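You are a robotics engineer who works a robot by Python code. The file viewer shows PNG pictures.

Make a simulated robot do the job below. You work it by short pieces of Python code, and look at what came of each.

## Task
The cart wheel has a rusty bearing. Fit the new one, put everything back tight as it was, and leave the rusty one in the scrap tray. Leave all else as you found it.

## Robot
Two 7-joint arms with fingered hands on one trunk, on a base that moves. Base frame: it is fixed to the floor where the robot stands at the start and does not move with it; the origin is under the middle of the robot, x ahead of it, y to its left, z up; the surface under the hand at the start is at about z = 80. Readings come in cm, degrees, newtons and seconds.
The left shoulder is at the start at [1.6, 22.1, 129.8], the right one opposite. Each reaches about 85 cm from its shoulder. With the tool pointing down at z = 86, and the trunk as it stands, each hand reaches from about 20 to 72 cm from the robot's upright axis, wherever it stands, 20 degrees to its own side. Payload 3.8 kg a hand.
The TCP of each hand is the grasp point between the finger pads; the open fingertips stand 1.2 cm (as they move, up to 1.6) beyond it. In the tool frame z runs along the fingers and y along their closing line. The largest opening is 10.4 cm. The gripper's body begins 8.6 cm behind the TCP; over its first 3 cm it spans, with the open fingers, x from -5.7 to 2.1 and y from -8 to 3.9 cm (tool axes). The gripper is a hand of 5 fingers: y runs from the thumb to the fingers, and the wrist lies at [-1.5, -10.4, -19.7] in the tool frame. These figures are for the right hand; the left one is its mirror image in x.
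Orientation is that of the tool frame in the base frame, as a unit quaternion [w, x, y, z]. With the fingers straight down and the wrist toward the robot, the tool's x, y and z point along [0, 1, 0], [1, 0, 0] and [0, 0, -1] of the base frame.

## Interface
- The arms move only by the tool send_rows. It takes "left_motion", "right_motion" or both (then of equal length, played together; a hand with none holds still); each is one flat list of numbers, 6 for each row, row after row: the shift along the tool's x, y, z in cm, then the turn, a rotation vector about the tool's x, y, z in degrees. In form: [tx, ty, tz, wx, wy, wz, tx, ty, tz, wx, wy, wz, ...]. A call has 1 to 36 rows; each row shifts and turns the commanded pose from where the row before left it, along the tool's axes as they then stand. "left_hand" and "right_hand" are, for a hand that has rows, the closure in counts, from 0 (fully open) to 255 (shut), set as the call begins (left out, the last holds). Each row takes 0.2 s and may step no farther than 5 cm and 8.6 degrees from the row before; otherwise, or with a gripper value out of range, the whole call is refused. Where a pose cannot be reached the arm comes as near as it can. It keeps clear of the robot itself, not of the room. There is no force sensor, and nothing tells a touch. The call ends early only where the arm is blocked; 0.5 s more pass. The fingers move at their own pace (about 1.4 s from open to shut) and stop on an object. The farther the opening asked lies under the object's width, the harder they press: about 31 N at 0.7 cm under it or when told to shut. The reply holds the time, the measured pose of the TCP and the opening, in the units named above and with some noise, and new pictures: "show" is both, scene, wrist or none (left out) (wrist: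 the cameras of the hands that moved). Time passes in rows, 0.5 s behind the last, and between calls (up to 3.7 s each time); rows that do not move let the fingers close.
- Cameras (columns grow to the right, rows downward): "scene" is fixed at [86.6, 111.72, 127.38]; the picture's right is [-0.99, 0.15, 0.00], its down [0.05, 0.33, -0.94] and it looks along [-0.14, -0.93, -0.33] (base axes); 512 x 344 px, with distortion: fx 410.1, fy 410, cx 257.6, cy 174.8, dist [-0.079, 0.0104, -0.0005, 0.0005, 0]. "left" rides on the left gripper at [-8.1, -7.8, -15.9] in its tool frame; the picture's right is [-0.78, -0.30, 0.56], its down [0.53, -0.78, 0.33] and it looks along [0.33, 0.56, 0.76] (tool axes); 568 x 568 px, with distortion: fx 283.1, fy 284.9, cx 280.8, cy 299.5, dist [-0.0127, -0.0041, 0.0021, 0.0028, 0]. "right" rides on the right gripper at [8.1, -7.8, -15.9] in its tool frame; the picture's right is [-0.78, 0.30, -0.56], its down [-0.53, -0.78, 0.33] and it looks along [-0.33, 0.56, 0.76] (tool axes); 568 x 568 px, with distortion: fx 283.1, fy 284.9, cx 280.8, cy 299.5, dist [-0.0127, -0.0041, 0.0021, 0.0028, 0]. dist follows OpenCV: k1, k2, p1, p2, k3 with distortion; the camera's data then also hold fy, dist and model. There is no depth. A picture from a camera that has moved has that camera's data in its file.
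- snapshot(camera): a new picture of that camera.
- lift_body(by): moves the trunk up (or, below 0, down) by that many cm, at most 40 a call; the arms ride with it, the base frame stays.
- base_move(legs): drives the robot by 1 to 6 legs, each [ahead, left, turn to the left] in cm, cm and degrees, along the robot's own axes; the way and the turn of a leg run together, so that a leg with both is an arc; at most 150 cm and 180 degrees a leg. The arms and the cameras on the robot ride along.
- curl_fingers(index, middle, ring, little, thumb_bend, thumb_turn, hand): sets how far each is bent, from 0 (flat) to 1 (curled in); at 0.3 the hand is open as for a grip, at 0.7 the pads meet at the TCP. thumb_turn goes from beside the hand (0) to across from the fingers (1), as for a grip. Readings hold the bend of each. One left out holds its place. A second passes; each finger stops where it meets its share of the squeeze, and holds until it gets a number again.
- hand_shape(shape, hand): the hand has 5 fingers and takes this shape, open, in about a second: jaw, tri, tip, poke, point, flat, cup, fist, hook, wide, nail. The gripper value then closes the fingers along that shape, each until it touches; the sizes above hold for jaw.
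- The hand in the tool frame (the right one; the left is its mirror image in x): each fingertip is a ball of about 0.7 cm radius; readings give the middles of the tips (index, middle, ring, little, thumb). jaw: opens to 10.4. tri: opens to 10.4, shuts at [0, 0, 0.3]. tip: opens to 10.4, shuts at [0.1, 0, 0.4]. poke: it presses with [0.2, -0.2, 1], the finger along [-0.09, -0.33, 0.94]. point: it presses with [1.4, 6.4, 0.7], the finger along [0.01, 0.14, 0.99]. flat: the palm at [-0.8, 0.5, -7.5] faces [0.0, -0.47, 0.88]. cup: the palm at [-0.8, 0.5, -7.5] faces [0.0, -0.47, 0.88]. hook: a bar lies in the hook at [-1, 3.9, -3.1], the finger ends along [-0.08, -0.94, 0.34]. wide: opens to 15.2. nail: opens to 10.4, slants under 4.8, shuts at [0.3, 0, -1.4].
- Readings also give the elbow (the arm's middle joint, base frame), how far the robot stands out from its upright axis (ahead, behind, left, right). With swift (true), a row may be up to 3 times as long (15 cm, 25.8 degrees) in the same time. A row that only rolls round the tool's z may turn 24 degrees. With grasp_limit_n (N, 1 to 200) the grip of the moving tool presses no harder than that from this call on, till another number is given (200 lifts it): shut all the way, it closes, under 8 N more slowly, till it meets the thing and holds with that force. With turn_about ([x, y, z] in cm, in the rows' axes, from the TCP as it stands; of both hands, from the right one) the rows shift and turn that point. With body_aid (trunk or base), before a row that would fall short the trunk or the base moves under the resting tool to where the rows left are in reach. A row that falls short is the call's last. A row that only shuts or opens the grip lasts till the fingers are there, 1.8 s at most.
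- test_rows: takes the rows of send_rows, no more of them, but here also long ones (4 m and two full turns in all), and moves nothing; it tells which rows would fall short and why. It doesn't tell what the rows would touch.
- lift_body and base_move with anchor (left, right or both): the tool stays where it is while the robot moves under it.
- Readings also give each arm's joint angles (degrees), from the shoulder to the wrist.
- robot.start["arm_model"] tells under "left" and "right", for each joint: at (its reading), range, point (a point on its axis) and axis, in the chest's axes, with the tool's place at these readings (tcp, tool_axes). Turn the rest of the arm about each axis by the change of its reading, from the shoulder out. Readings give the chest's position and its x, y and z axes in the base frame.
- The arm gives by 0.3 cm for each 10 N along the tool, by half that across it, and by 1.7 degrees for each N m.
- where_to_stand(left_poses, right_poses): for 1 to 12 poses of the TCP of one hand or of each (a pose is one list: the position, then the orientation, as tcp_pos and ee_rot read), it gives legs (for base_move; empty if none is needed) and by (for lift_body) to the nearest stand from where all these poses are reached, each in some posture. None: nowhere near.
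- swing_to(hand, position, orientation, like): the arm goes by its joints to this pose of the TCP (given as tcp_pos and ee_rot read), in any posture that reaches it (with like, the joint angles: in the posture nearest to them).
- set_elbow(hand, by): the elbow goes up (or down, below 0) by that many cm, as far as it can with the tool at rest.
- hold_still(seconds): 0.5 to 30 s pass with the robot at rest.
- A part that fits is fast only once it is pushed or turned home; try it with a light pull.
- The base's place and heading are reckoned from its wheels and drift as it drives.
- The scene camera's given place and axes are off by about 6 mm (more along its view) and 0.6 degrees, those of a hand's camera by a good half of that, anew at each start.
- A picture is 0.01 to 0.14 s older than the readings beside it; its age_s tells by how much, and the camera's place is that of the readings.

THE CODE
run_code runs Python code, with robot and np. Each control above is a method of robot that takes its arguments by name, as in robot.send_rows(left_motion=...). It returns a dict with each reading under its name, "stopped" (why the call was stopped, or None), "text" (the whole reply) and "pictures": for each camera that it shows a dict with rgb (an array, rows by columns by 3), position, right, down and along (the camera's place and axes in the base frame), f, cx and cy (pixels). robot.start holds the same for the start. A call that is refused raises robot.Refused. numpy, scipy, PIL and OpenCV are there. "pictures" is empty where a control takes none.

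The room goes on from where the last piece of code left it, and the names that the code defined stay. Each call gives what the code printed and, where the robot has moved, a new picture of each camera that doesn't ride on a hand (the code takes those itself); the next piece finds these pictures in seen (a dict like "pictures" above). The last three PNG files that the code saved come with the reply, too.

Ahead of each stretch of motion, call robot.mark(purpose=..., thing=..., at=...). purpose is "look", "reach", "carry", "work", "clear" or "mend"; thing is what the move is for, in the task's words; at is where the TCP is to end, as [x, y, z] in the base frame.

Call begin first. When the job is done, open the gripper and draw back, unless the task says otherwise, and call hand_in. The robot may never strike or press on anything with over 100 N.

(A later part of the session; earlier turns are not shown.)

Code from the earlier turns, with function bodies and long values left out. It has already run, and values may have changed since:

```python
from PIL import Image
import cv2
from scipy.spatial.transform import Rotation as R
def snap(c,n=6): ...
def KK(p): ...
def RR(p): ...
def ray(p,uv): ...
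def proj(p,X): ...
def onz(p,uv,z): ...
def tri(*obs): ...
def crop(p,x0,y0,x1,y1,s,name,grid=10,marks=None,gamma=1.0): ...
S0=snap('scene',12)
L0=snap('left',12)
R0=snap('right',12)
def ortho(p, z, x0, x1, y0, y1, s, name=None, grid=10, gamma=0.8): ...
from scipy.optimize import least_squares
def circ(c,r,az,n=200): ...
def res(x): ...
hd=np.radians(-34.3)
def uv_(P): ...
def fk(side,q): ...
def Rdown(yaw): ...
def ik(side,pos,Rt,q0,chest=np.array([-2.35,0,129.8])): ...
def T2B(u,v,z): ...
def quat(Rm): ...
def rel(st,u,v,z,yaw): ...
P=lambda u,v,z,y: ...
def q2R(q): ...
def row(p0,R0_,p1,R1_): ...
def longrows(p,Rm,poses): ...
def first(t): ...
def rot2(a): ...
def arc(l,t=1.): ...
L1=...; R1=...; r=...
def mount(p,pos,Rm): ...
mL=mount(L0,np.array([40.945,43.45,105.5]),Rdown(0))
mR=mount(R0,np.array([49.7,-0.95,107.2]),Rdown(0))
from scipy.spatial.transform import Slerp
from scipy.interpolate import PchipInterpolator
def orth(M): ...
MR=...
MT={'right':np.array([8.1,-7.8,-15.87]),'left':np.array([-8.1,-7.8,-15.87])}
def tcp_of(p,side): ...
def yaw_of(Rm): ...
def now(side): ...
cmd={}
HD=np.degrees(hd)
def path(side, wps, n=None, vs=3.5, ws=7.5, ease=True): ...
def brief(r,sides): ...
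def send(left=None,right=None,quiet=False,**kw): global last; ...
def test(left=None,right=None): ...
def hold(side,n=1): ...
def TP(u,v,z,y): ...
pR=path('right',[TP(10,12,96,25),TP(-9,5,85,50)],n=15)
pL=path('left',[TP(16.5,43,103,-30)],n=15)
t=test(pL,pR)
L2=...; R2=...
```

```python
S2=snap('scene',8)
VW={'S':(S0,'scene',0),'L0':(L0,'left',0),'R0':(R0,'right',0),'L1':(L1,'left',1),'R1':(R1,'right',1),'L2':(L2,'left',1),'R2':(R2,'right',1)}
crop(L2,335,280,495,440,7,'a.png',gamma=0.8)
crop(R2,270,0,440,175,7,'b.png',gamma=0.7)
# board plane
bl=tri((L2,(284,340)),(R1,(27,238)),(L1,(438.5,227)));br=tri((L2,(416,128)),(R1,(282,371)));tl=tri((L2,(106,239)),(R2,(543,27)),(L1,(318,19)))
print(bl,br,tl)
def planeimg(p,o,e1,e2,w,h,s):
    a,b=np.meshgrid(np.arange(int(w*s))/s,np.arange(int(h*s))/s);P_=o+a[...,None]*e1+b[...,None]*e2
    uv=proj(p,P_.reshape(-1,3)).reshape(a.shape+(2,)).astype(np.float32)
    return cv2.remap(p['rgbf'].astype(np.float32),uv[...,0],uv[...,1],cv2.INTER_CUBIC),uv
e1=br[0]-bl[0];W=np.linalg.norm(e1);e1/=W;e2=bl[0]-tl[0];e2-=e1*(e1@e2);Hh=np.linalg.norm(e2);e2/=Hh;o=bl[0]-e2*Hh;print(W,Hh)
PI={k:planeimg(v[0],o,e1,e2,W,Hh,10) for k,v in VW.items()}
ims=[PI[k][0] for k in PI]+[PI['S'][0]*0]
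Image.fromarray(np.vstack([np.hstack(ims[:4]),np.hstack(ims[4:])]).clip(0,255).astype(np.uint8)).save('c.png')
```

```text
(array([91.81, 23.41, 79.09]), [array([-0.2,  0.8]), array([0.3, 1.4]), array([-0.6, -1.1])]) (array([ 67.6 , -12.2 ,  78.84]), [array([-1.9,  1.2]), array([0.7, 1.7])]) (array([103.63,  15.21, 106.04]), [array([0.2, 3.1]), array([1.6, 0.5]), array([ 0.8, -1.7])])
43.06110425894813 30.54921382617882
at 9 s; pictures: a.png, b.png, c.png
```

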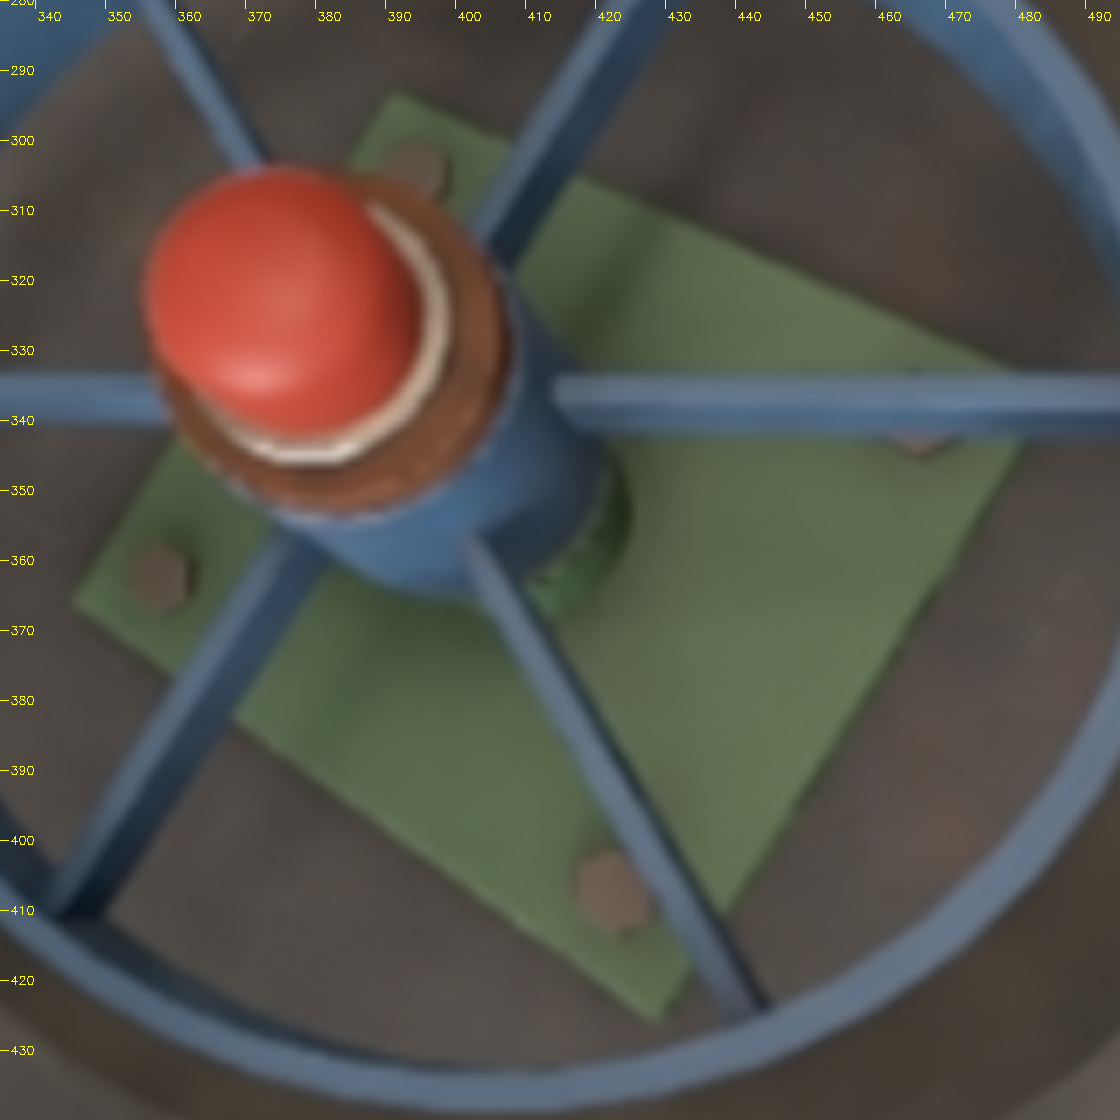

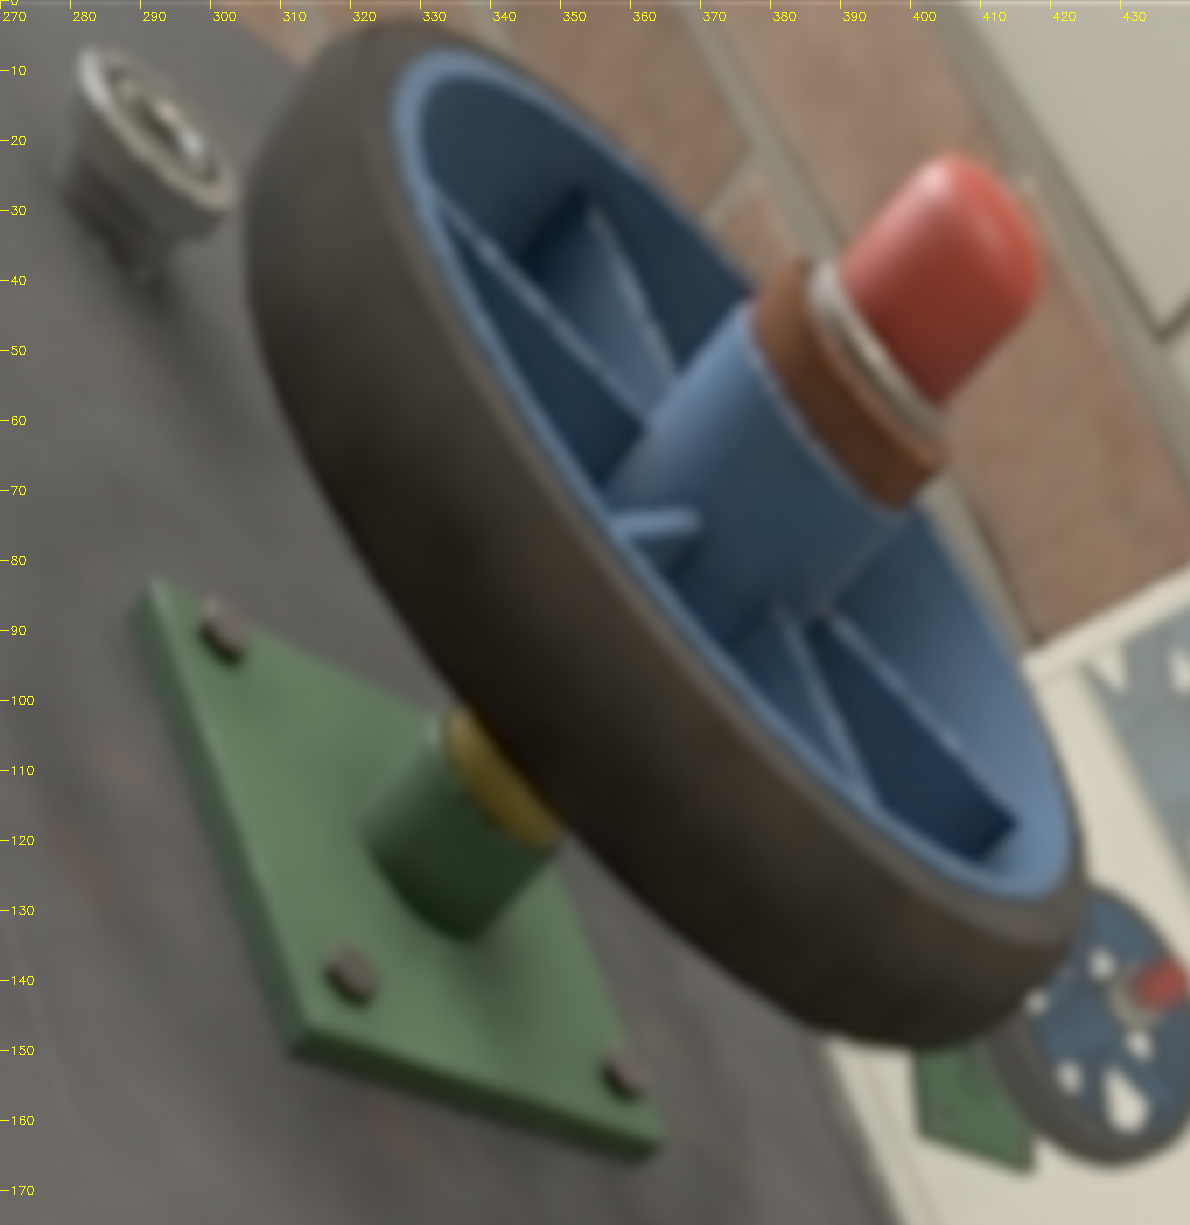

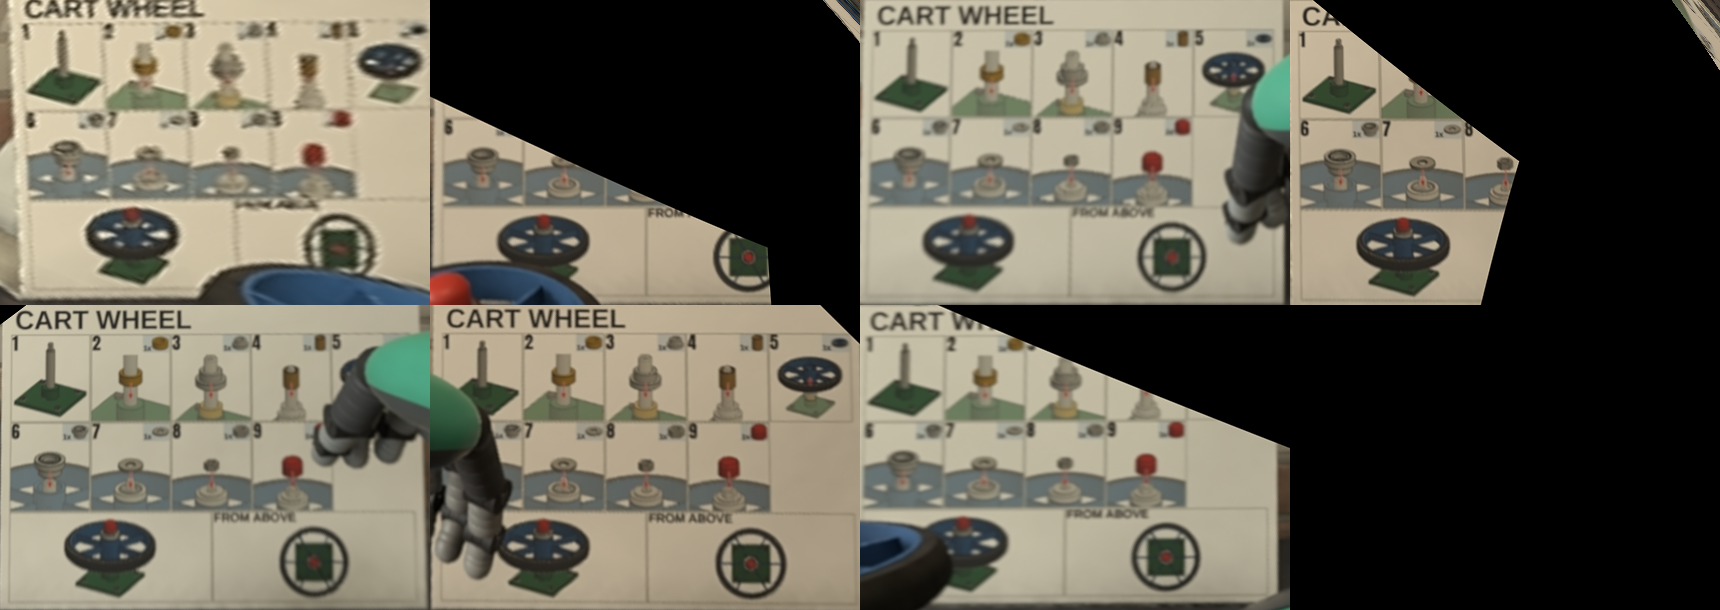

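```python
def gray(a): return cv2.GaussianBlur(a.astype(np.float32).mean(2),(0,0),1.2)
REF={k:gray(PI[k][0]) for k in('R1','L2')}
patches=[]
for x in range(30,420,28):
    for y in range(25,290,28):
        k='R1' if x<285 or (y>200 and x<390) else 'L2'
        T=REF[k][y-20:y+21,x-20:x+21]
        if T.shape!=(41,41): continue
        gx=cv2.Sobel(T,-1,1,0);gy=cv2.Sobel(T,-1,0,1);ev=np.linalg.eigvalsh([[np.mean(gx*gx),np.mean(gx*gy)],[np.mean(gx*gy),np.mean(gy*gy)]])
        if ev[0]>150 and T.min()>5: patches.append((x,y,T))
OBS=[]  # (point name, view, uv, sigma)
def match_board(k,thr=0.88):
    im,uv=planeimg(VW[k][0],o-3*e1-3*e2,e1,e2,W+6,Hh+6,10);G=gray(im);n=0
    for i,(x,y,T) in enumerate(patches):
        x+=30;y+=30;A=G[y-42:y+43,x-42:x+43]
        if A.shape!=(85,85):continue
        c=cv2.matchTemplate(A,T,cv2.TM_CCOEFF_NORMED);_,mx,_,(a,b)=cv2.minMaxLoc(c)
        if mx<thr or min(a,b)<1 or max(a,b)>43: continue
        dx=0.5*(c[b,a-1]-c[b,a+1])/(c[b,a-1]-2*c[b,a]+c[b,a+1]);dy=0.5*(c[b-1,a]-c[b+1,a])/(c[b-1,a]-2*c[b,a]+c[b+1,a])
        X=o+(x-30+a-22+dx)/10*e1+(y-30+b-22+dy)/10*e2;q=proj(VW[k][0],X)[0]
        if min(q)<8 or max(q)>560: continue
        OBS.append(('b%d'%i,k,q,0.5));n+=1
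    return n
print(len(patches),{k:match_board(k) for k in VW})
man={'newb':{'S':(227.3,278.3),'L0':(281.2,203.3),'R0':(24,50.5),'L1':(441,385.5),'L2':(319.3,504.7),'R2':(292.5,18.3)},
'boltNL':{'S':(278.3,247.2),'R0':(39.5,145.3),'L2':(422.3,407.2),'R2':(302.5,89.5)},
'boltNR':{'S':(293.3,230),'L0':(410.7,195),'R0':(65.5,202),'R1':(9,462.5),'R2':(320.5,138.7)},
'boltFR':{'L0':(415,149),'R1':(66,376.5),'L2':(394,304.3),'R2':(359.3,153)},
'boltFL':{'S':(242,239),'L1':(545,270.5),'L2':(357.3,362.3)},
'stripFL':{'R0':(201.7,281),'L0':(548.3,94.3),'R1':(206.5,396),'L2':(432,193.5)},
'stripFR':{'R0':(213.3,304),'R1':(230.7,406),'L2':(447.5,169.5)},
'stripNL':{'R0':(46.3,336),'L0':(560.5,230.5),'S':(345,212),'R2':(311,247)},
'peg':{'S':(337,202.3),'R0':(81.2,338.2),'R1':(163,559)},
}
for n,d in man.items():
    for k,uv in d.items(): OBS.append((n,k,np.array(uv,float),0.6))
def corr(p,cam,stand,x):
    i={'left':0,'right':6,'scene':12}[cam];Rc=RR(p).T
    pos=p['position']+Rc@x[i:i+3];Rc=Rc@R.from_rotvec(np.radians(x[i+3:i+6])).as_matrix()
    if stand==0 and cam!='scene':
        Rz_=R.from_euler('z',x[20],degrees=True).as_matrix();c=np.array([60,25,0]);pos=Rz_@(pos-c)+c+[x[18],x[19],0];Rc=Rz_@Rc
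    elif cam=='scene':
        Rz_=R.from_euler('z',x[20],degrees=True).as_matrix();c=np.array([60,25,0]);pos=Rz_@(pos-c)+c+[x[18],x[19],0];Rc=Rz_@Rc
    q=dict(p);q['position']=pos;q['right'],q['down'],q['along']=Rc.T;return q
def fproj(p,X):
    Y=(np.atleast_2d(X)-p['position'])@np.array([p['right'],p['down'],p['along']]).T;x=Y[:,0]/Y[:,2];y=Y[:,1]/Y[:,2];r2=x*x+y*y;k=p['dist'];g=1+k[0]*r2+k[1]*r2*r2
    return np.c_[p['f']*(x*g+2*k[2]*x*y+k[3]*(r2+2*x*x))+p['cx'],p['fy']*(y*g+k[2]*(r2+2*y*y)+2*k[3]*x*y)+p['cy']]
def BA(pervw=(0.03,0.04)):
    global XC,PT,DV
    from collections import Counter
    cnt=Counter(a[0] for a in OBS);names=[n for n in cnt if cnt[n]>=2];ob=[a for a in OBS if cnt[a[0]]>=2];ks=list(VW)
    X0=np.array([tri(*[(VW[k][0],uv) for m,k,uv,s in ob if m==n])[0] for n in names])
    by={k:(np.array([names.index(a[0]) for a in ob if a[1]==k],int),np.array([a[2] for a in ob if a[1]==k]).reshape(-1,2),np.array([a[3] for a in ob if a[1]==k])) for k in ks}
    sg=np.r_[[0.25]*3,[0.3]*3,[0.25]*3,[0.3]*3,[0.6]*3,[0.6]*3,1,1,1];nv=len(ks)*6
    sv=np.tile([pervw[0]]*3+[pervw[1]]*3,len(ks))
    def cam(k,x):
        d=x[21+6*ks.index(k):][:6];xx=x[:21].copy();i={'left':0,'right':6,'scene':12}[VW[k][1]];xx[i:i+6]+=d;return corr(*VW[k],xx)
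    def f(x):
        X=x[21+nv:].reshape(-1,3);o_=[x[:21]/sg,x[21:21+nv]/sv]
        for k in ks:
            i,uv,s=by[k]
            if len(i): o_.append(((fproj(cam(k,x),X[i])-uv)/s[:,None]).ravel())
        return np.concatenate(o_)
    s=least_squares(f,np.r_[np.zeros(21+nv),X0.ravel()],loss='soft_l1',f_scale=1.5)
    XC=s.x[:21];PT=dict(zip(names,s.x[21+nv:].reshape(-1,3)));sd=np.sqrt(np.diag(np.linalg.inv(s.jac.T@s.jac)))
    print('L',XC[:6].round(2),sd[:6].round(2));print('R',XC[6:12].round(2),sd[6:12].round(2));print('S',XC[12:].round(2),sd[12:21].round(2))
    X=s.x[21+nv:].reshape(-1,3)
    for k in ks:
        i,uv,_=by[k]
        if len(i): print(k,len(i),np.median(np.linalg.norm(fproj(cam(k,s.x),X[i])-uv,axis=1)).round(2),s.x[21+6*ks.index(k):][:6].round(2))
    for n in names:
        if not(n[0]=='b' and n[1:].isdigit()): print(n,PT[n].round(2),sd[21+nv+3*names.index(n):][:3].round(2))
BA()
def C(p,cam,stand=1): return corr(p,cam,stand,XC)
```

```text
114 {'S': 88, 'L0': 21, 'R0': 113, 'L1': 40, 'R1': 101, 'L2': 99, 'R2': 81}
L [ 0.1   0.33 -0.14 -0.15 -0.04 -0.54] [0.16 0.14 0.19 0.1  0.11 0.09]
R [-0.22  0.17 -0.72 -0.15 -0.08 -0.07] [0.15 0.12 0.19 0.1  0.09 0.1 ]
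S [-0.09  0.93 -0.77 -0.02  0.15  0.1   0.42  0.18  0.2 ] [0.33 0.33 0.28 0.14 0.16 0.15 0.07 0.08 0.08]
S 94 0.08 [-0.  0. -0. -0.  0.  0.]
L0 26 0.15 [ 0.01 -0.   -0.   -0.   -0.    0.03]
R0 120 0.07 [-0.   -0.01 -0.    0.02 -0.01  0.  ]
L1 42 0.08 [ 0.   -0.02 -0.04  0.09  0.02  0.01]
R1 106 0.09 [ 0.01  0.01 -0.01 -0.01  0.04 -0.02]
L2 105 0.09 [-0.01  0.02  0.03 -0.09 -0.02 -0.06]
R2 86 0.11 [-0.01  0.    0.01 -0.01 -0.03  0.02]
newb [82.67 45.32 81.82] [0.14 0.13 0.25]
boltNL [70.4  33.39 80.91] [0.13 0.11 0.25]
boltNR [65.04 25.68 80.9 ] [0.12 0.1  0.25]
boltFR [72.74 20.5  80.89] [0.12 0.1  0.25]
boltFL [77.96 28.19 80.9 ] [0.13 0.13 0.29]
stripFL [66.58  3.78 80.24] [0.11 0.11 0.27]
stripFR [64.19  0.14 80.04] [0.11 0.12 0.29]
stripNL [48.43 16.14 80.15] [0.11 0.09 0.26]
peg [49.94 12.54 81.24] [0.15 0.12 0.37]
at 9 s; pictures: none, as the robot has not moved
```

```python
AX=np.mean([PT[k] for k in('boltNL','boltNR','boltFR','boltFL')],0)[:2];print(AX)
def ring(c,r,z,n=60): t=np.linspace(0,2*np.pi,n,endpoint=False);return np.c_[c[0]+r*np.cos(t),c[1]+r*np.sin(t),np.full(n,z)]
def vcam(p,X,size,npx=500,up=np.array([0,0,1.]),gamma=0.7,marks=None,ticks=False):
    # an upright virtual view centred on X, 'size' cm wide
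    a=np.array(X,float)-p['position'];d=np.linalg.norm(a);a/=d;r_=np.cross(a,up);r_/=np.linalg.norm(r_);dn=np.cross(a,r_)
    g=(np.arange(npx)-npx/2)*size/npx;xx,yy=np.meshgrid(g,g);P_=np.array(X)+xx[...,None]*r_+yy[...,None]*dn
    uv=fproj(p,P_.reshape(-1,3)).reshape(npx,npx,2).astype(np.float32)
    im=((p['rgbf'].clip(0,255)/255)**gamma*255).astype(np.float32)
    o_=cv2.remap(im,uv[...,0],uv[...,1],cv2.INTER_CUBIC).clip(0,255).astype(np.uint8).copy()
    if marks is not None:
        for M in np.atleast_2d(marks):
            v=M-p['position'];v=v*d/(v@a);cv2.circle(o_,(int(round(v@r_*npx/size+npx/2)),int(round(v@dn*npx/size+npx/2))),1,(0,255,0),-1)
    if ticks:
        for i in range(-int(size/2),int(size/2)+1):
            q=int(npx/2+i*npx/size);cv2.line(o_,(q,0),(q,10),(255,255,0),1);cv2.line(o_,(0,q),(10,q),(255,255,0),1)
    return o_
def save(ims,name,cols=None):
    cols=cols or len(ims);ims=list(ims)
    while len(ims)%cols: ims.append(ims[0]*0)
    Image.fromarray(np.vstack([np.hstack(ims[i:i+cols]) for i in range(0,len(ims),cols)])).save(name)
cams=[C(L2,'left'),C(R2,'right'),C(S0,'scene',0),C(R0,'right',0),C(L0,'left',0)]
M=np.vstack([ring(AX,2.1,91.0,30),ring(AX,2.1,92.0,30),ring(AX,1.7,92.3,30),ring(AX,1.5,94.5,30)])
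save([vcam(c,np.r_[AX,92.5],7,560,marks=M,ticks=True) for c in cams]+[vcam(cams[1],np.r_[AX,92.5],7,560,ticks=True)],'a.png',3)
pL2,RL2=tcp_of(L2,'left');tips=np.array(last['left_fingertips'])@RL2.T+pL2
crop(L2,200,260,340,460,6,'b.png',marks=fproj(cams[0],tips),gamma=0.7)
```

```text
[71.53529799 26.93919878]
at 9 s; pictures: a.png, b.png
```

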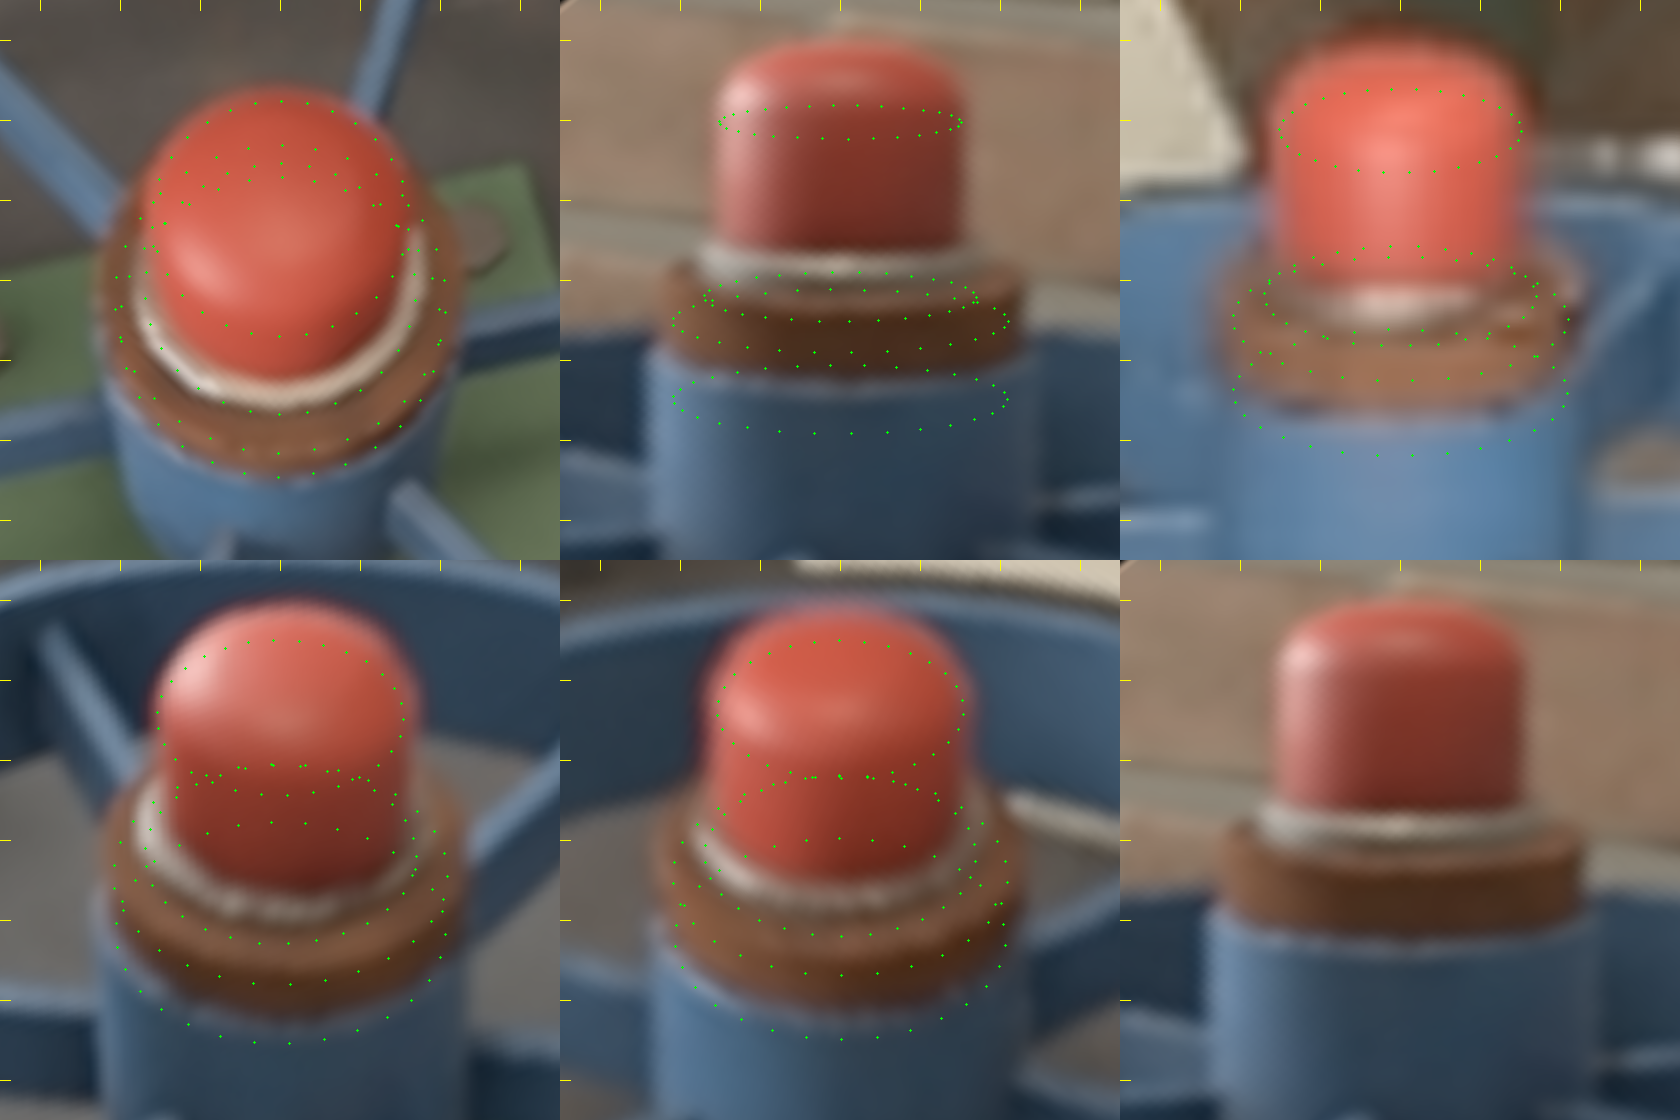

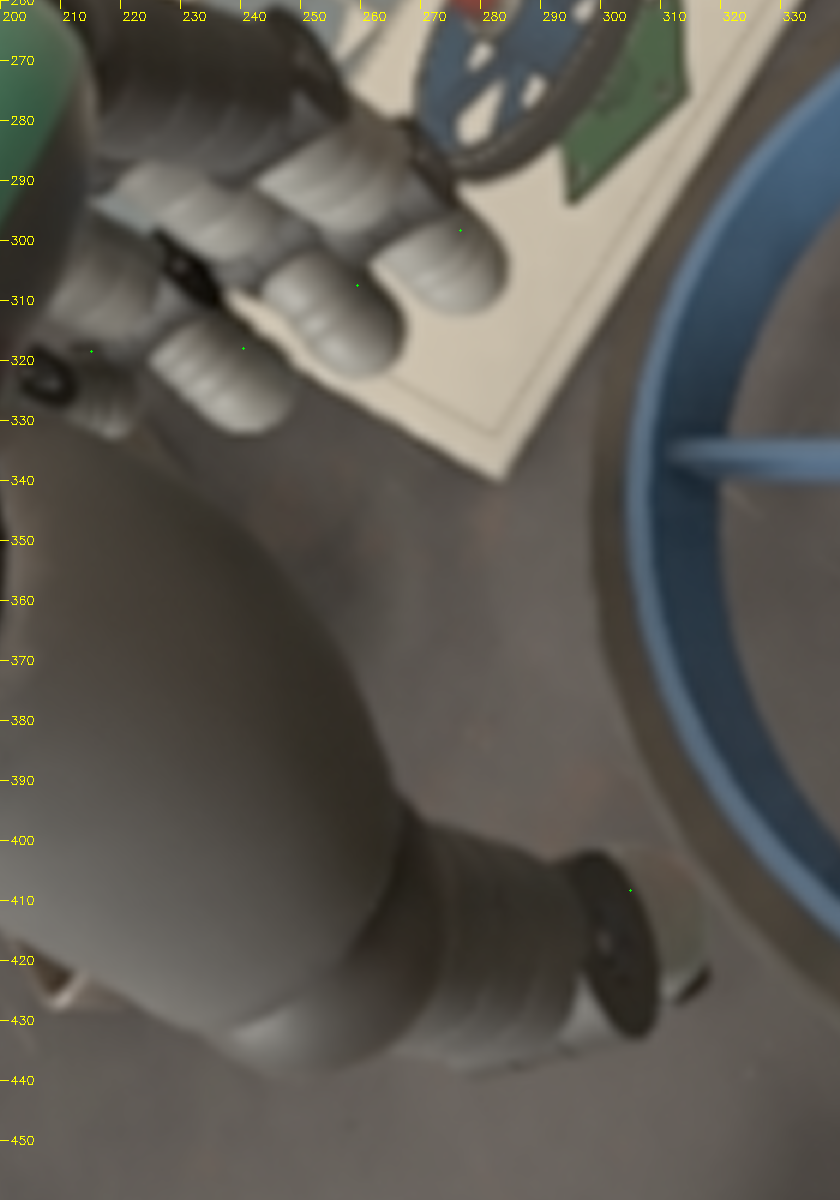

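```python
def fkb(r,side):
    p,Rm,_=fk(side,r[side+'_joint angles']);A=np.array(r['chest axes']).T
    return A@p+r['chest position'],A@Rm
for rr,views in((robot.start,(L0,R0)),(r,(L1,R1)),(last,(L2,R2))):
    for s,v in zip(('left','right'),views):
        p,Rm=tcp_of(v,s);pf,Rf=fkb(rr,s)
        print(s,'read-cam',(rr[s+'_tcp_pos']-p).round(2),np.degrees(R.from_matrix(q2R(rr[s+'_ee_rot'])@Rm.T).as_rotvec()).round(2),'fk-cam',(pf-p).round(2),np.degrees(R.from_matrix(orth(Rf)@Rm.T).as_rotvec()).round(2))
    print(rr['chest position'],rr['chest axes'],rr['robot x, y, heading'])
print(now('left')[0],tcp_of(L2,'left')[0])
```

```text
left read-cam [0.25 0.1  0.03] [ 0.08 -0.09 -0.03] fk-cam [ 0.19 -0.02  0.  ] [ 0.04 -0.13 -0.04]
right read-cam [ 0.28 -0.06  0.05] [ 0.04  0.01 -0.09] fk-cam [ 0.14 -0.14  0.05] [ 0.   -0.02 -0.09]
[-2.35, -0.07, 129.81] [[0.9998, 0.0, -0.0217], [0.0, 1.0, -0.0001], [0.0217, 0.0001, 0.9998]] [0.04, 0.17, 0.0]
left read-cam [-0.03  0.03 -0.01] [-0.1   0.01 -0.1 ] fk-cam [ 0.07 -0.02  0.07] [-0.13 -0.02  0.02]
right read-cam [0.02 0.14 0.1 ] [ 0.06  0.03 -0.05] fk-cam [-0.04 -0.05  0.17] [ 0.01 -0.1  -0.07]
[28.23, 40.04, 129.89] [[0.7968, -0.6038, -0.0226], [0.604, 0.797, -0.0012], [0.0187, -0.0127, 0.9997]] [30.17, 38.77, -36.7]
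left read-cam [0.33 0.24 0.  ] [ 0.22 -0.09  0.1 ] fk-cam [ 0.36  0.21 -0.06] [-0.02 -0.01  0.05]
right read-cam [ 0.05 -0.08  0.16] [ 0.02  0.06 -0.09] fk-cam [0.14 0.06 0.07] [ 0.04 -0.04 -0.04]
[28.14, 40.11, 129.57] [[0.7969, -0.6037, -0.023], [0.6039, 0.7971, 0.0001], [0.0183, -0.0139, 0.9997]] [30.14, 38.76, -36.6]
[ 75.16049752  30.86690153 103.145133  ] [ 75.16049752  30.86690153 103.145133  ]
at 9 s; pictures: none, as the robot has not moved
```

```python
# put the commanded pose on a level footing
for s,v in(('left',L1),('right',R1)):
    p0,R0_=tcp_of(v,s);Re=Rdown(-37.17)@R0_.T
    p0t=(p0+np.array(r[s+'_tcp_pos'])+fkb(r,s)[0])/3
    cmd[s]=(p0t+Re@(cmd[s][0]-p0),Re@cmd[s][1]);print(s,cmd[s][0].round(2),yaw_of(cmd[s][1]),last[s+'_tcp_pos'],fkb(last,s)[0].round(2))
def at_pose(p,side,pose):
    q=dict(p);q['position']=pose[0]+pose[1]@MT[side];q['right'],q['down'],q['along']=(pose[1]@MR[side]).T;return q
def avgpose(rr,side,v,c=None):
    ps=[np.array(rr[side+'_tcp_pos']),fkb(rr,side)[0],tcp_of(v,side)[0]];Rs=[q2R(rr[side+'_ee_rot']),orth(fkb(rr,side)[1]),tcp_of(v,side)[1]]
    if c is not None: ps+=[c[0]];Rs+=[c[1]]
    return np.mean(ps,0),orth(np.mean(Rs,0))
for k,rr,c in(('0',robot.start,0),('1',r,0),('2',last,1)):
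    for a,s in(('L','left'),('R','right')):
        v=VW[a+k];VW[a+k]=(at_pose(v[0],s,avgpose(rr,s,v[0],cmd[s] if c else None)),v[1],v[2])
TIPS=[('left',np.array(last['left_fingertips'])[[0,1,2,4]],np.array([[275.5,303.3],[258.7,314.2],[240.5,323.3],[307,413]]))]
def BA(pervw=(0.08,0.08)):
    global XC,PT,DV
    from collections import Counter
    cnt=Counter(a[0] for a in OBS);names=[n for n in cnt if cnt[n]>=2];ob=[a for a in OBS if cnt[a[0]]>=2];ks=list(VW)
    X0=np.array([PT[n] if n in PT else tri(*[(VW[k][0],uv) for m,k,uv,s in ob if m==n])[0] for n in names])
    by={k:(np.array([names.index(a[0]) for a in ob if a[1]==k],int),np.array([a[2] for a in ob if a[1]==k]).reshape(-1,2),np.array([a[3] for a in ob if a[1]==k])) for k in ks}
    sg=np.r_[[0.25]*3,[0.3]*3,[0.25]*3,[0.3]*3,[0.6]*3,[0.6]*3,1,1,1];nv=len(ks)*6
    sv=np.tile([pervw[0]]*3+[pervw[1]]*3,len(ks))
    def cam(k,x):
        d=x[21+6*ks.index(k):][:6];xx=x[:21].copy();i={'left':0,'right':6,'scene':12}[VW[k][1]];xx[i:i+6]+=d;return corr(*VW[k],xx)
    def f(x):
        X=x[21+nv:].reshape(-1,3);o_=[x[:21]/sg,x[21:21+nv]/sv]
        for sd_,tp,uv in TIPS:
            o_.append(((fproj(corr(at_pose(L0,sd_,(np.zeros(3),np.eye(3))),sd_,1,x),tp)-uv)/2.0).ravel())
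        for k in ks:
            i,uv,s=by[k]
            if len(i): o_.append(((fproj(cam(k,x),X[i])-uv)/s[:,None]).ravel())
        return np.concatenate(o_)
    s=least_squares(f,np.r_[XC,np.zeros(nv),X0.ravel()],loss='soft_l1',f_scale=2)
    XC=s.x[:21];PT=dict(zip(names,s.x[21+nv:].reshape(-1,3)));sd=np.sqrt(np.diag(np.linalg.inv(s.jac.T@s.jac)))
    print('L',XC[:6].round(2),sd[:6].round(2));print('R',XC[6:12].round(2),sd[6:12].round(2));print('S',XC[12:].round(2),sd[12:21].round(2))
    X=s.x[21+nv:].reshape(-1,3);DV={k:cam(k,s.x) for k in ks}
    for k in ks:
        i,uv,_=by[k]
        if len(i): print(k,len(i),np.median(np.linalg.norm(fproj(cam(k,s.x),X[i])-uv,axis=1)).round(2),s.x[21+6*ks.index(k):][:6].round(2))
    for n in names:
        if not(n[0]=='b' and n[1:].isdigit()): print(n,PT[n].round(2),sd[21+nv+3*names.index(n):][:3].round(2))
BA()
AX=np.mean([PT[k] for k in('boltNL','boltNR','boltFR','boltFL')],0)[:2];print(AX)
z0=PT['boltNL'][2]-80.91
M=np.vstack([ring(AX,2.25,91.65+z0,30),ring(AX,2.25,92.45+z0,30),ring(AX,1.75,92.85+z0,30),ring(AX,1.55,94.7+z0,30),np.r_[AX,95.5+z0]])
save([vcam(DV[k],np.r_[AX,92.5+z0],7,560,marks=M,ticks=True) for k in('L2','R2','S','R0','L0')],'a.png',3)
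```

```text
left [ 75.58  30.82 103.01] -64.29032434456619 [75.49, 31.11, 103.15] [ 75.52  31.07 103.09]
right [33.13 13.89 85.01] 15.611248019462593 [32.96, 13.75, 85.3] [33.05 13.89 85.21]
L [ 0.16 -0.05 -0.13 -0.08 -0.17 -0.32] [0.08 0.08 0.16 0.12 0.13 0.11]
R [-0.17  0.1  -0.51 -0.09  0.02  0.09] [0.12 0.12 0.16 0.12 0.12 0.11]
S [-0.42  0.58 -0.26 -0.11  0.17  0.35  0.26  0.17  0.25] [0.34 0.29 0.28 0.16 0.18 0.17 0.1  0.11 0.1 ]
S 94 0.09 [-0.01  0.01 -0.   -0.    0.    0.01]
L0 26 0.14 [ 0.03 -0.04  0.01 -0.01 -0.01  0.02]
R0 120 0.07 [-0.03 -0.   -0.04  0.03 -0.04  0.  ]
L1 42 0.09 [-0.03 -0.02 -0.02  0.07  0.    0.03]
R1 106 0.08 [ 0.02  0.   -0.03 -0.05  0.03 -0.  ]
L2 105 0.09 [ 0.03  0.02  0.02 -0.05 -0.   -0.09]
R2 86 0.11 [-0.    0.01  0.02  0.01  0.01  0.01]
newb [82.87 45.03 82.07] [0.14 0.11 0.19]
boltNL [70.61 33.16 81.11] [0.13 0.1  0.19]
boltNR [65.28 25.5  81.06] [0.13 0.09 0.2 ]
boltFR [72.92 20.32 81.08] [0.13 0.1  0.2 ]
boltFL [78.14 27.96 81.09] [0.13 0.12 0.24]
stripFL [66.75  3.68 80.39] [0.13 0.12 0.23]
stripFR [6.436e+01 6.000e-02 8.020e+01] [0.13 0.14 0.26]
stripNL [48.7  16.03 80.25] [0.12 0.1  0.21]
peg [50.2  12.45 81.3 ] [0.14 0.12 0.29]
[71.73924205 26.73413721]
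at 9 s; pictures: a.png
```

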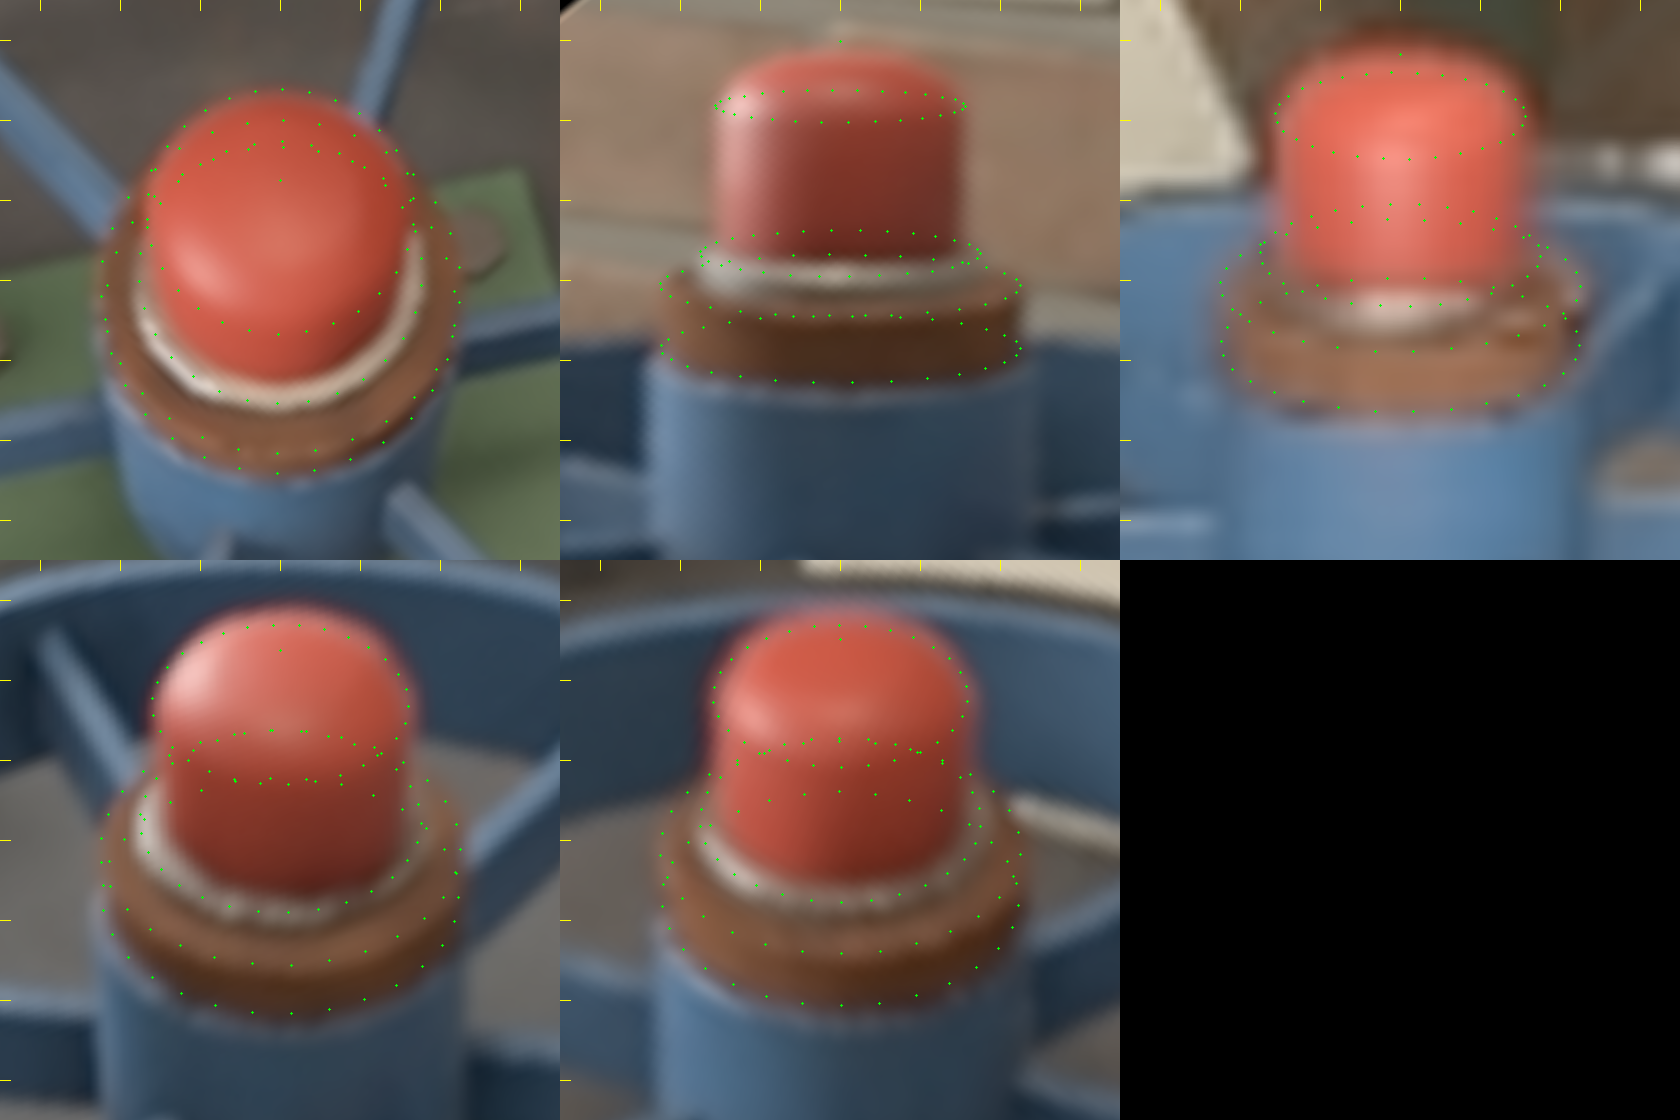

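```python
def ax(z,yaw,dx=0,dy=0,c=None):
    Rm=Rdown(yaw+HD);c=AX if c is None else c
    return (np.r_[c[0],c[1],z]-dx*Rm[:,0]-dy*Rm[:,1],Rm)
HIST=[]
def look(side,n=8):
    p=snap(side,n);p['raw']=tcp_of(p,side);p['cmd']=cmd[side];p['read']=last
    q=at_pose(p,side,avgpose(last,side,p,cmd[side]));HIST.append((side,q));return q
robot.mark(purpose='reach',thing='red cap',at=list(ax(94.4,-30,0.2)[0]))
send(path('left',[ax(98.5,-30,0.2),ax(94.4,-30,0.2)],vs=2.2),left_hand=120)
print(last['left_fingertips'])
L3=look('left');R3=snap('right',8)
def RC(p,ref='R2'):
    q=dict(p)
    for k in('position','right','down','along'): q[k]=DV[ref][k]
    return q
M=np.vstack([ring(AX,2.3,92.65,30),ring(AX,1.57,94.85,30)])
save([vcam(C(L3,'left'),np.r_[AX,94],10,700,marks=M,ticks=True),vcam(RC(R3),np.r_[AX,94],10,700,marks=M,ticks=True)],'a.png')
```

```text
EXTRA ["left joints allow a turn about the tool's z of: [210.0, -100.0]"]
left t 11.2 tcp [71.18 26.65 94.33] yaw -64.5 err [-0.38 -0.   -0.07] [-0.16 -0.19 -0.24] w 5.47 q [0.0, 31.6, -15.1, 126.0, 29.6, -74.7, 4.2] stop None
[[-0.6, 3.39, 0.39], [1.1, 3.4, 0.37], [2.72, 3.53, 0.02], [4.22, 3.73, -1.22], [-0.02, -3.49, 0.31]]
at 11 s; pictures: scene, a.png
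```

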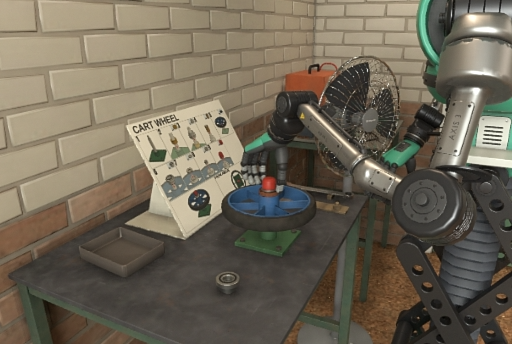

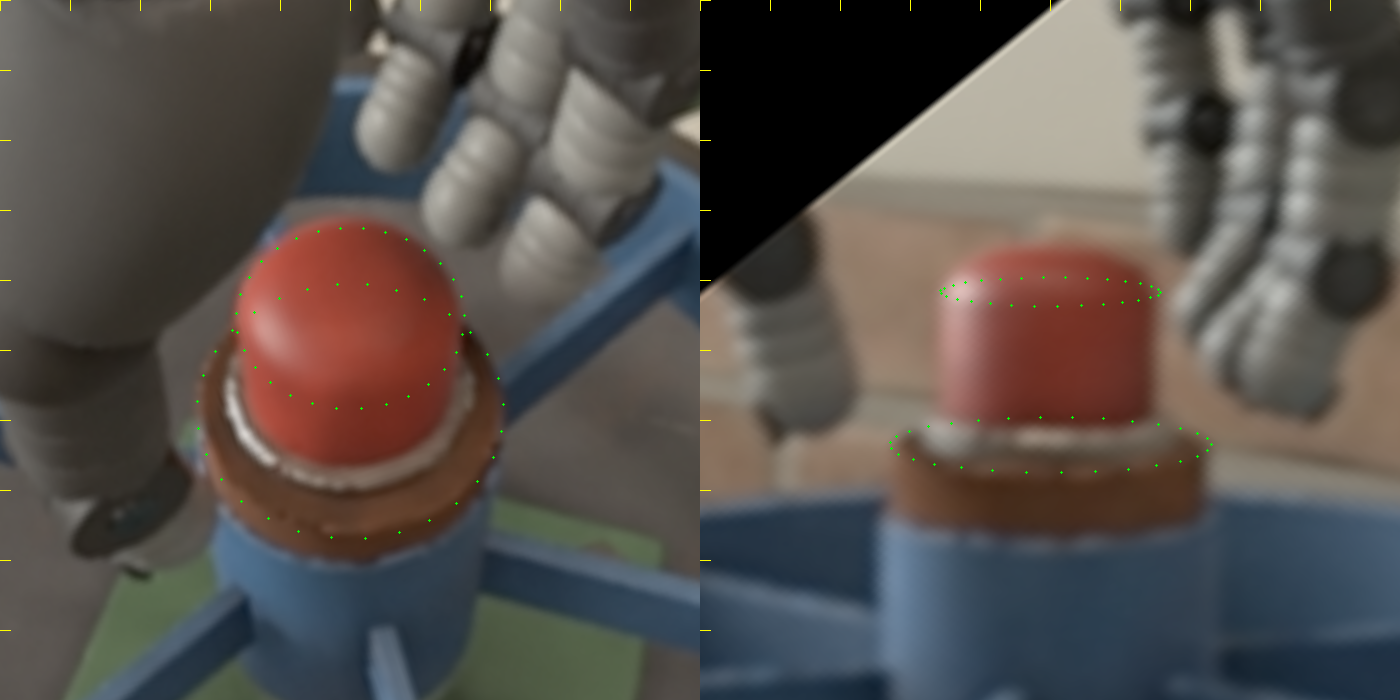

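```python
def brief(r,sides):
    for s in sides:
        p,Rm=now(s);c,Rc=cmd[s];rv=lambda A:np.degrees(R.from_matrix(orth(A)@Rc.T).as_rotvec()).round(2);pf,Rf=fkb(r,s)
        print(s,'t',r['time_s'],'cmd',c.round(2),'yaw %.1f'%(yaw_of(Rc)-HD),'w',r[s+'_grip_width'],'q',r[s+'_joint angles'],'stop',r['stopped'])
        print('   read',(r[s+'_tcp_pos']-c).round(2),rv(q2R(r[s+'_ee_rot'])),'fk',(pf-c).round(2),rv(Rf),'cam',(p-c).round(2),rv(Rm),'chest',r['chest position'])
        print('   tips',r[s+'_fingertips'])
brief(last,['left'])
robot.mark(purpose='reach',thing='red cap',at=list(cmd['left'][0]))
send(hold('left'),left_hand=255,grasp_limit_n=25)
L4=look('left');R3=snap('right',8)
save([vcam(C(L4,'left'),np.r_[AX,94],10,700,marks=M,ticks=True),vcam(RC(R3),np.r_[AX,94],10,700,marks=M,ticks=True)],'a.png')
```

```text
left t 11.2 cmd [71.56 26.65 94.4 ] yaw -30.0 w 5.47 q [0.0, 31.6, -15.1, 126.0, 29.6, -74.7, 4.2] stop None
   read [-0.22  0.16  0.06] [ 0.08 -0.34 -0.05] fk [-0.16  0.18 -0.01] [-0.14 -0.32 -0.07] cam [-0.38 -0.   -0.07] [-0.16 -0.19 -0.24] chest [28.13, 40.11, 129.57]
   tips [[-0.6, 3.39, 0.39], [1.1, 3.4, 0.37], [2.72, 3.53, 0.02], [4.22, 3.73, -1.22], [-0.02, -3.49, 0.31]]
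EXTRA ["left joints allow a turn about the tool's z of: [210.0, -100.0]"]
left t 13.1 cmd [71.56 26.65 94.4 ] yaw -30.0 w 2.09 q [0.3, 31.5, -15.1, 125.9, 30.1, -75.2, 4.2] stop None
   read [-0.3   0.03  0.03] [-0.03  0.11 -0.05] fk [-0.46 -0.01  0.16] [-0.04  0.15 -0.19] cam [-0.39 -0.01  0.03] [-0.1   0.12 -0.15] chest [27.92, 39.96, 129.66]
   tips [[-0.64, 1.95, 0.38], [1.15, 2.03, 0.38], [2.85, 1.26, 0.01], [4.29, 1.45, -1.2], [-0.09, -1.65, 0.32]]
at 13 s; pictures: scene, a.png
```

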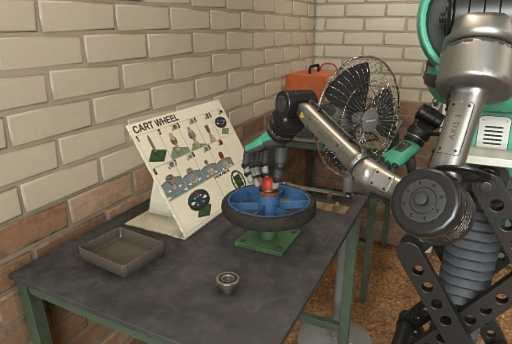

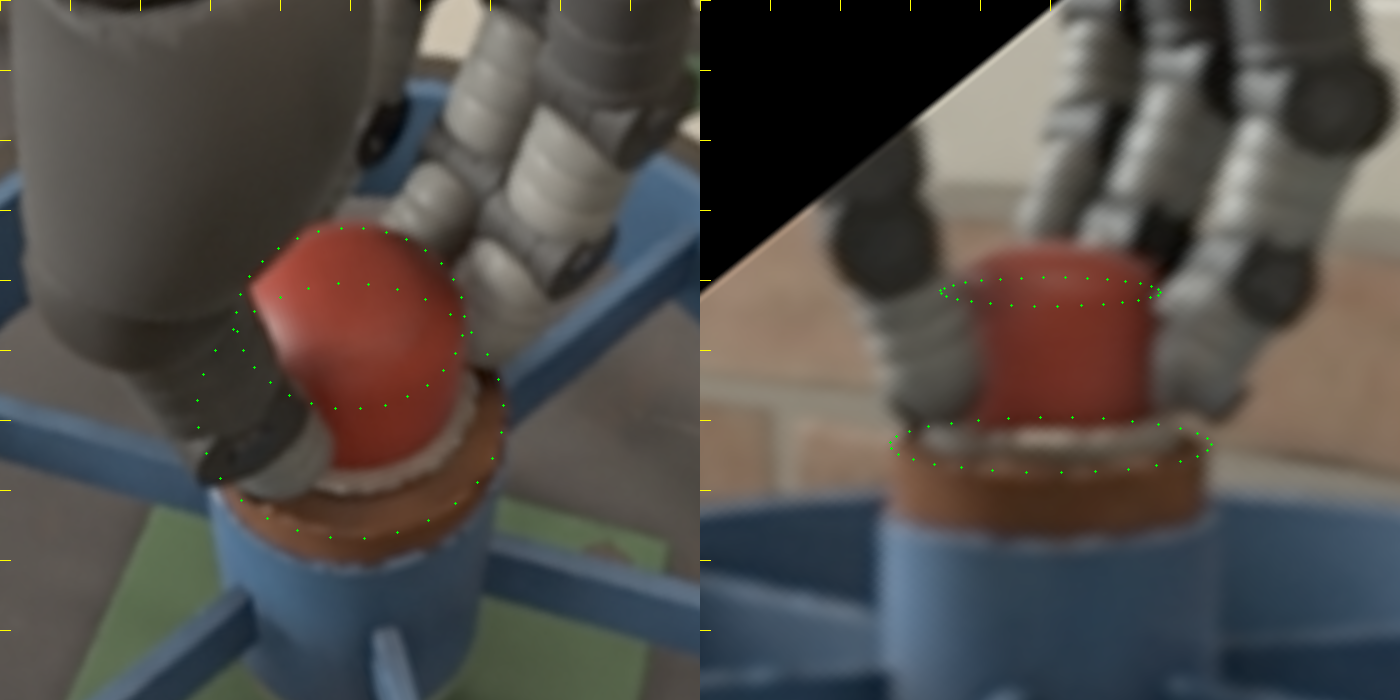

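```python
capgrip=cmd['left']
up=lambda side,dz:(cmd[side][0]+[0,0,dz],cmd[side][1])
robot.mark(purpose='work',thing='red cap',at=list(up('left',5)[0]))
send([up('left',d) for d in(0.3,0.7,1.2,1.8,2.6,3.6,4.5,5)])
L5=look('left');R3=snap('right',8)
save([vcam(C(L5,'left'),np.r_[AX,95],10,700,marks=M,ticks=True),vcam(RC(R3),np.r_[AX,95],10,700,marks=M,ticks=True)],'a.png')
```

```text
EXTRA ["left joints allow a turn about the tool's z of: [210.0, -90.0]"]
left t 15.3 cmd [71.56 26.65 99.4 ] yaw -30.0 w 0.0 q [5.9, 32.0, -13.5, 129.7, 33.7, -83.6, 6.5] stop None
   read [-0.14 -0.06  0.18] [-0.03  0.11 -0.05] fk [-0.14 -0.07  0.21] [-0.02  0.12 -0.09] cam [-0.12  0.05  0.11] [-0.05  0.25 -0.14] chest [27.95, 39.96, 129.66]
   tips [[-0.62, 0.71, 0.46], [1.12, 0.56, 0.38], [2.67, 0.42, 0.01], [4.2, 0.63, -1.21], [0.03, -0.48, 0.3]]
at 24 s; pictures: scene, a.png
```

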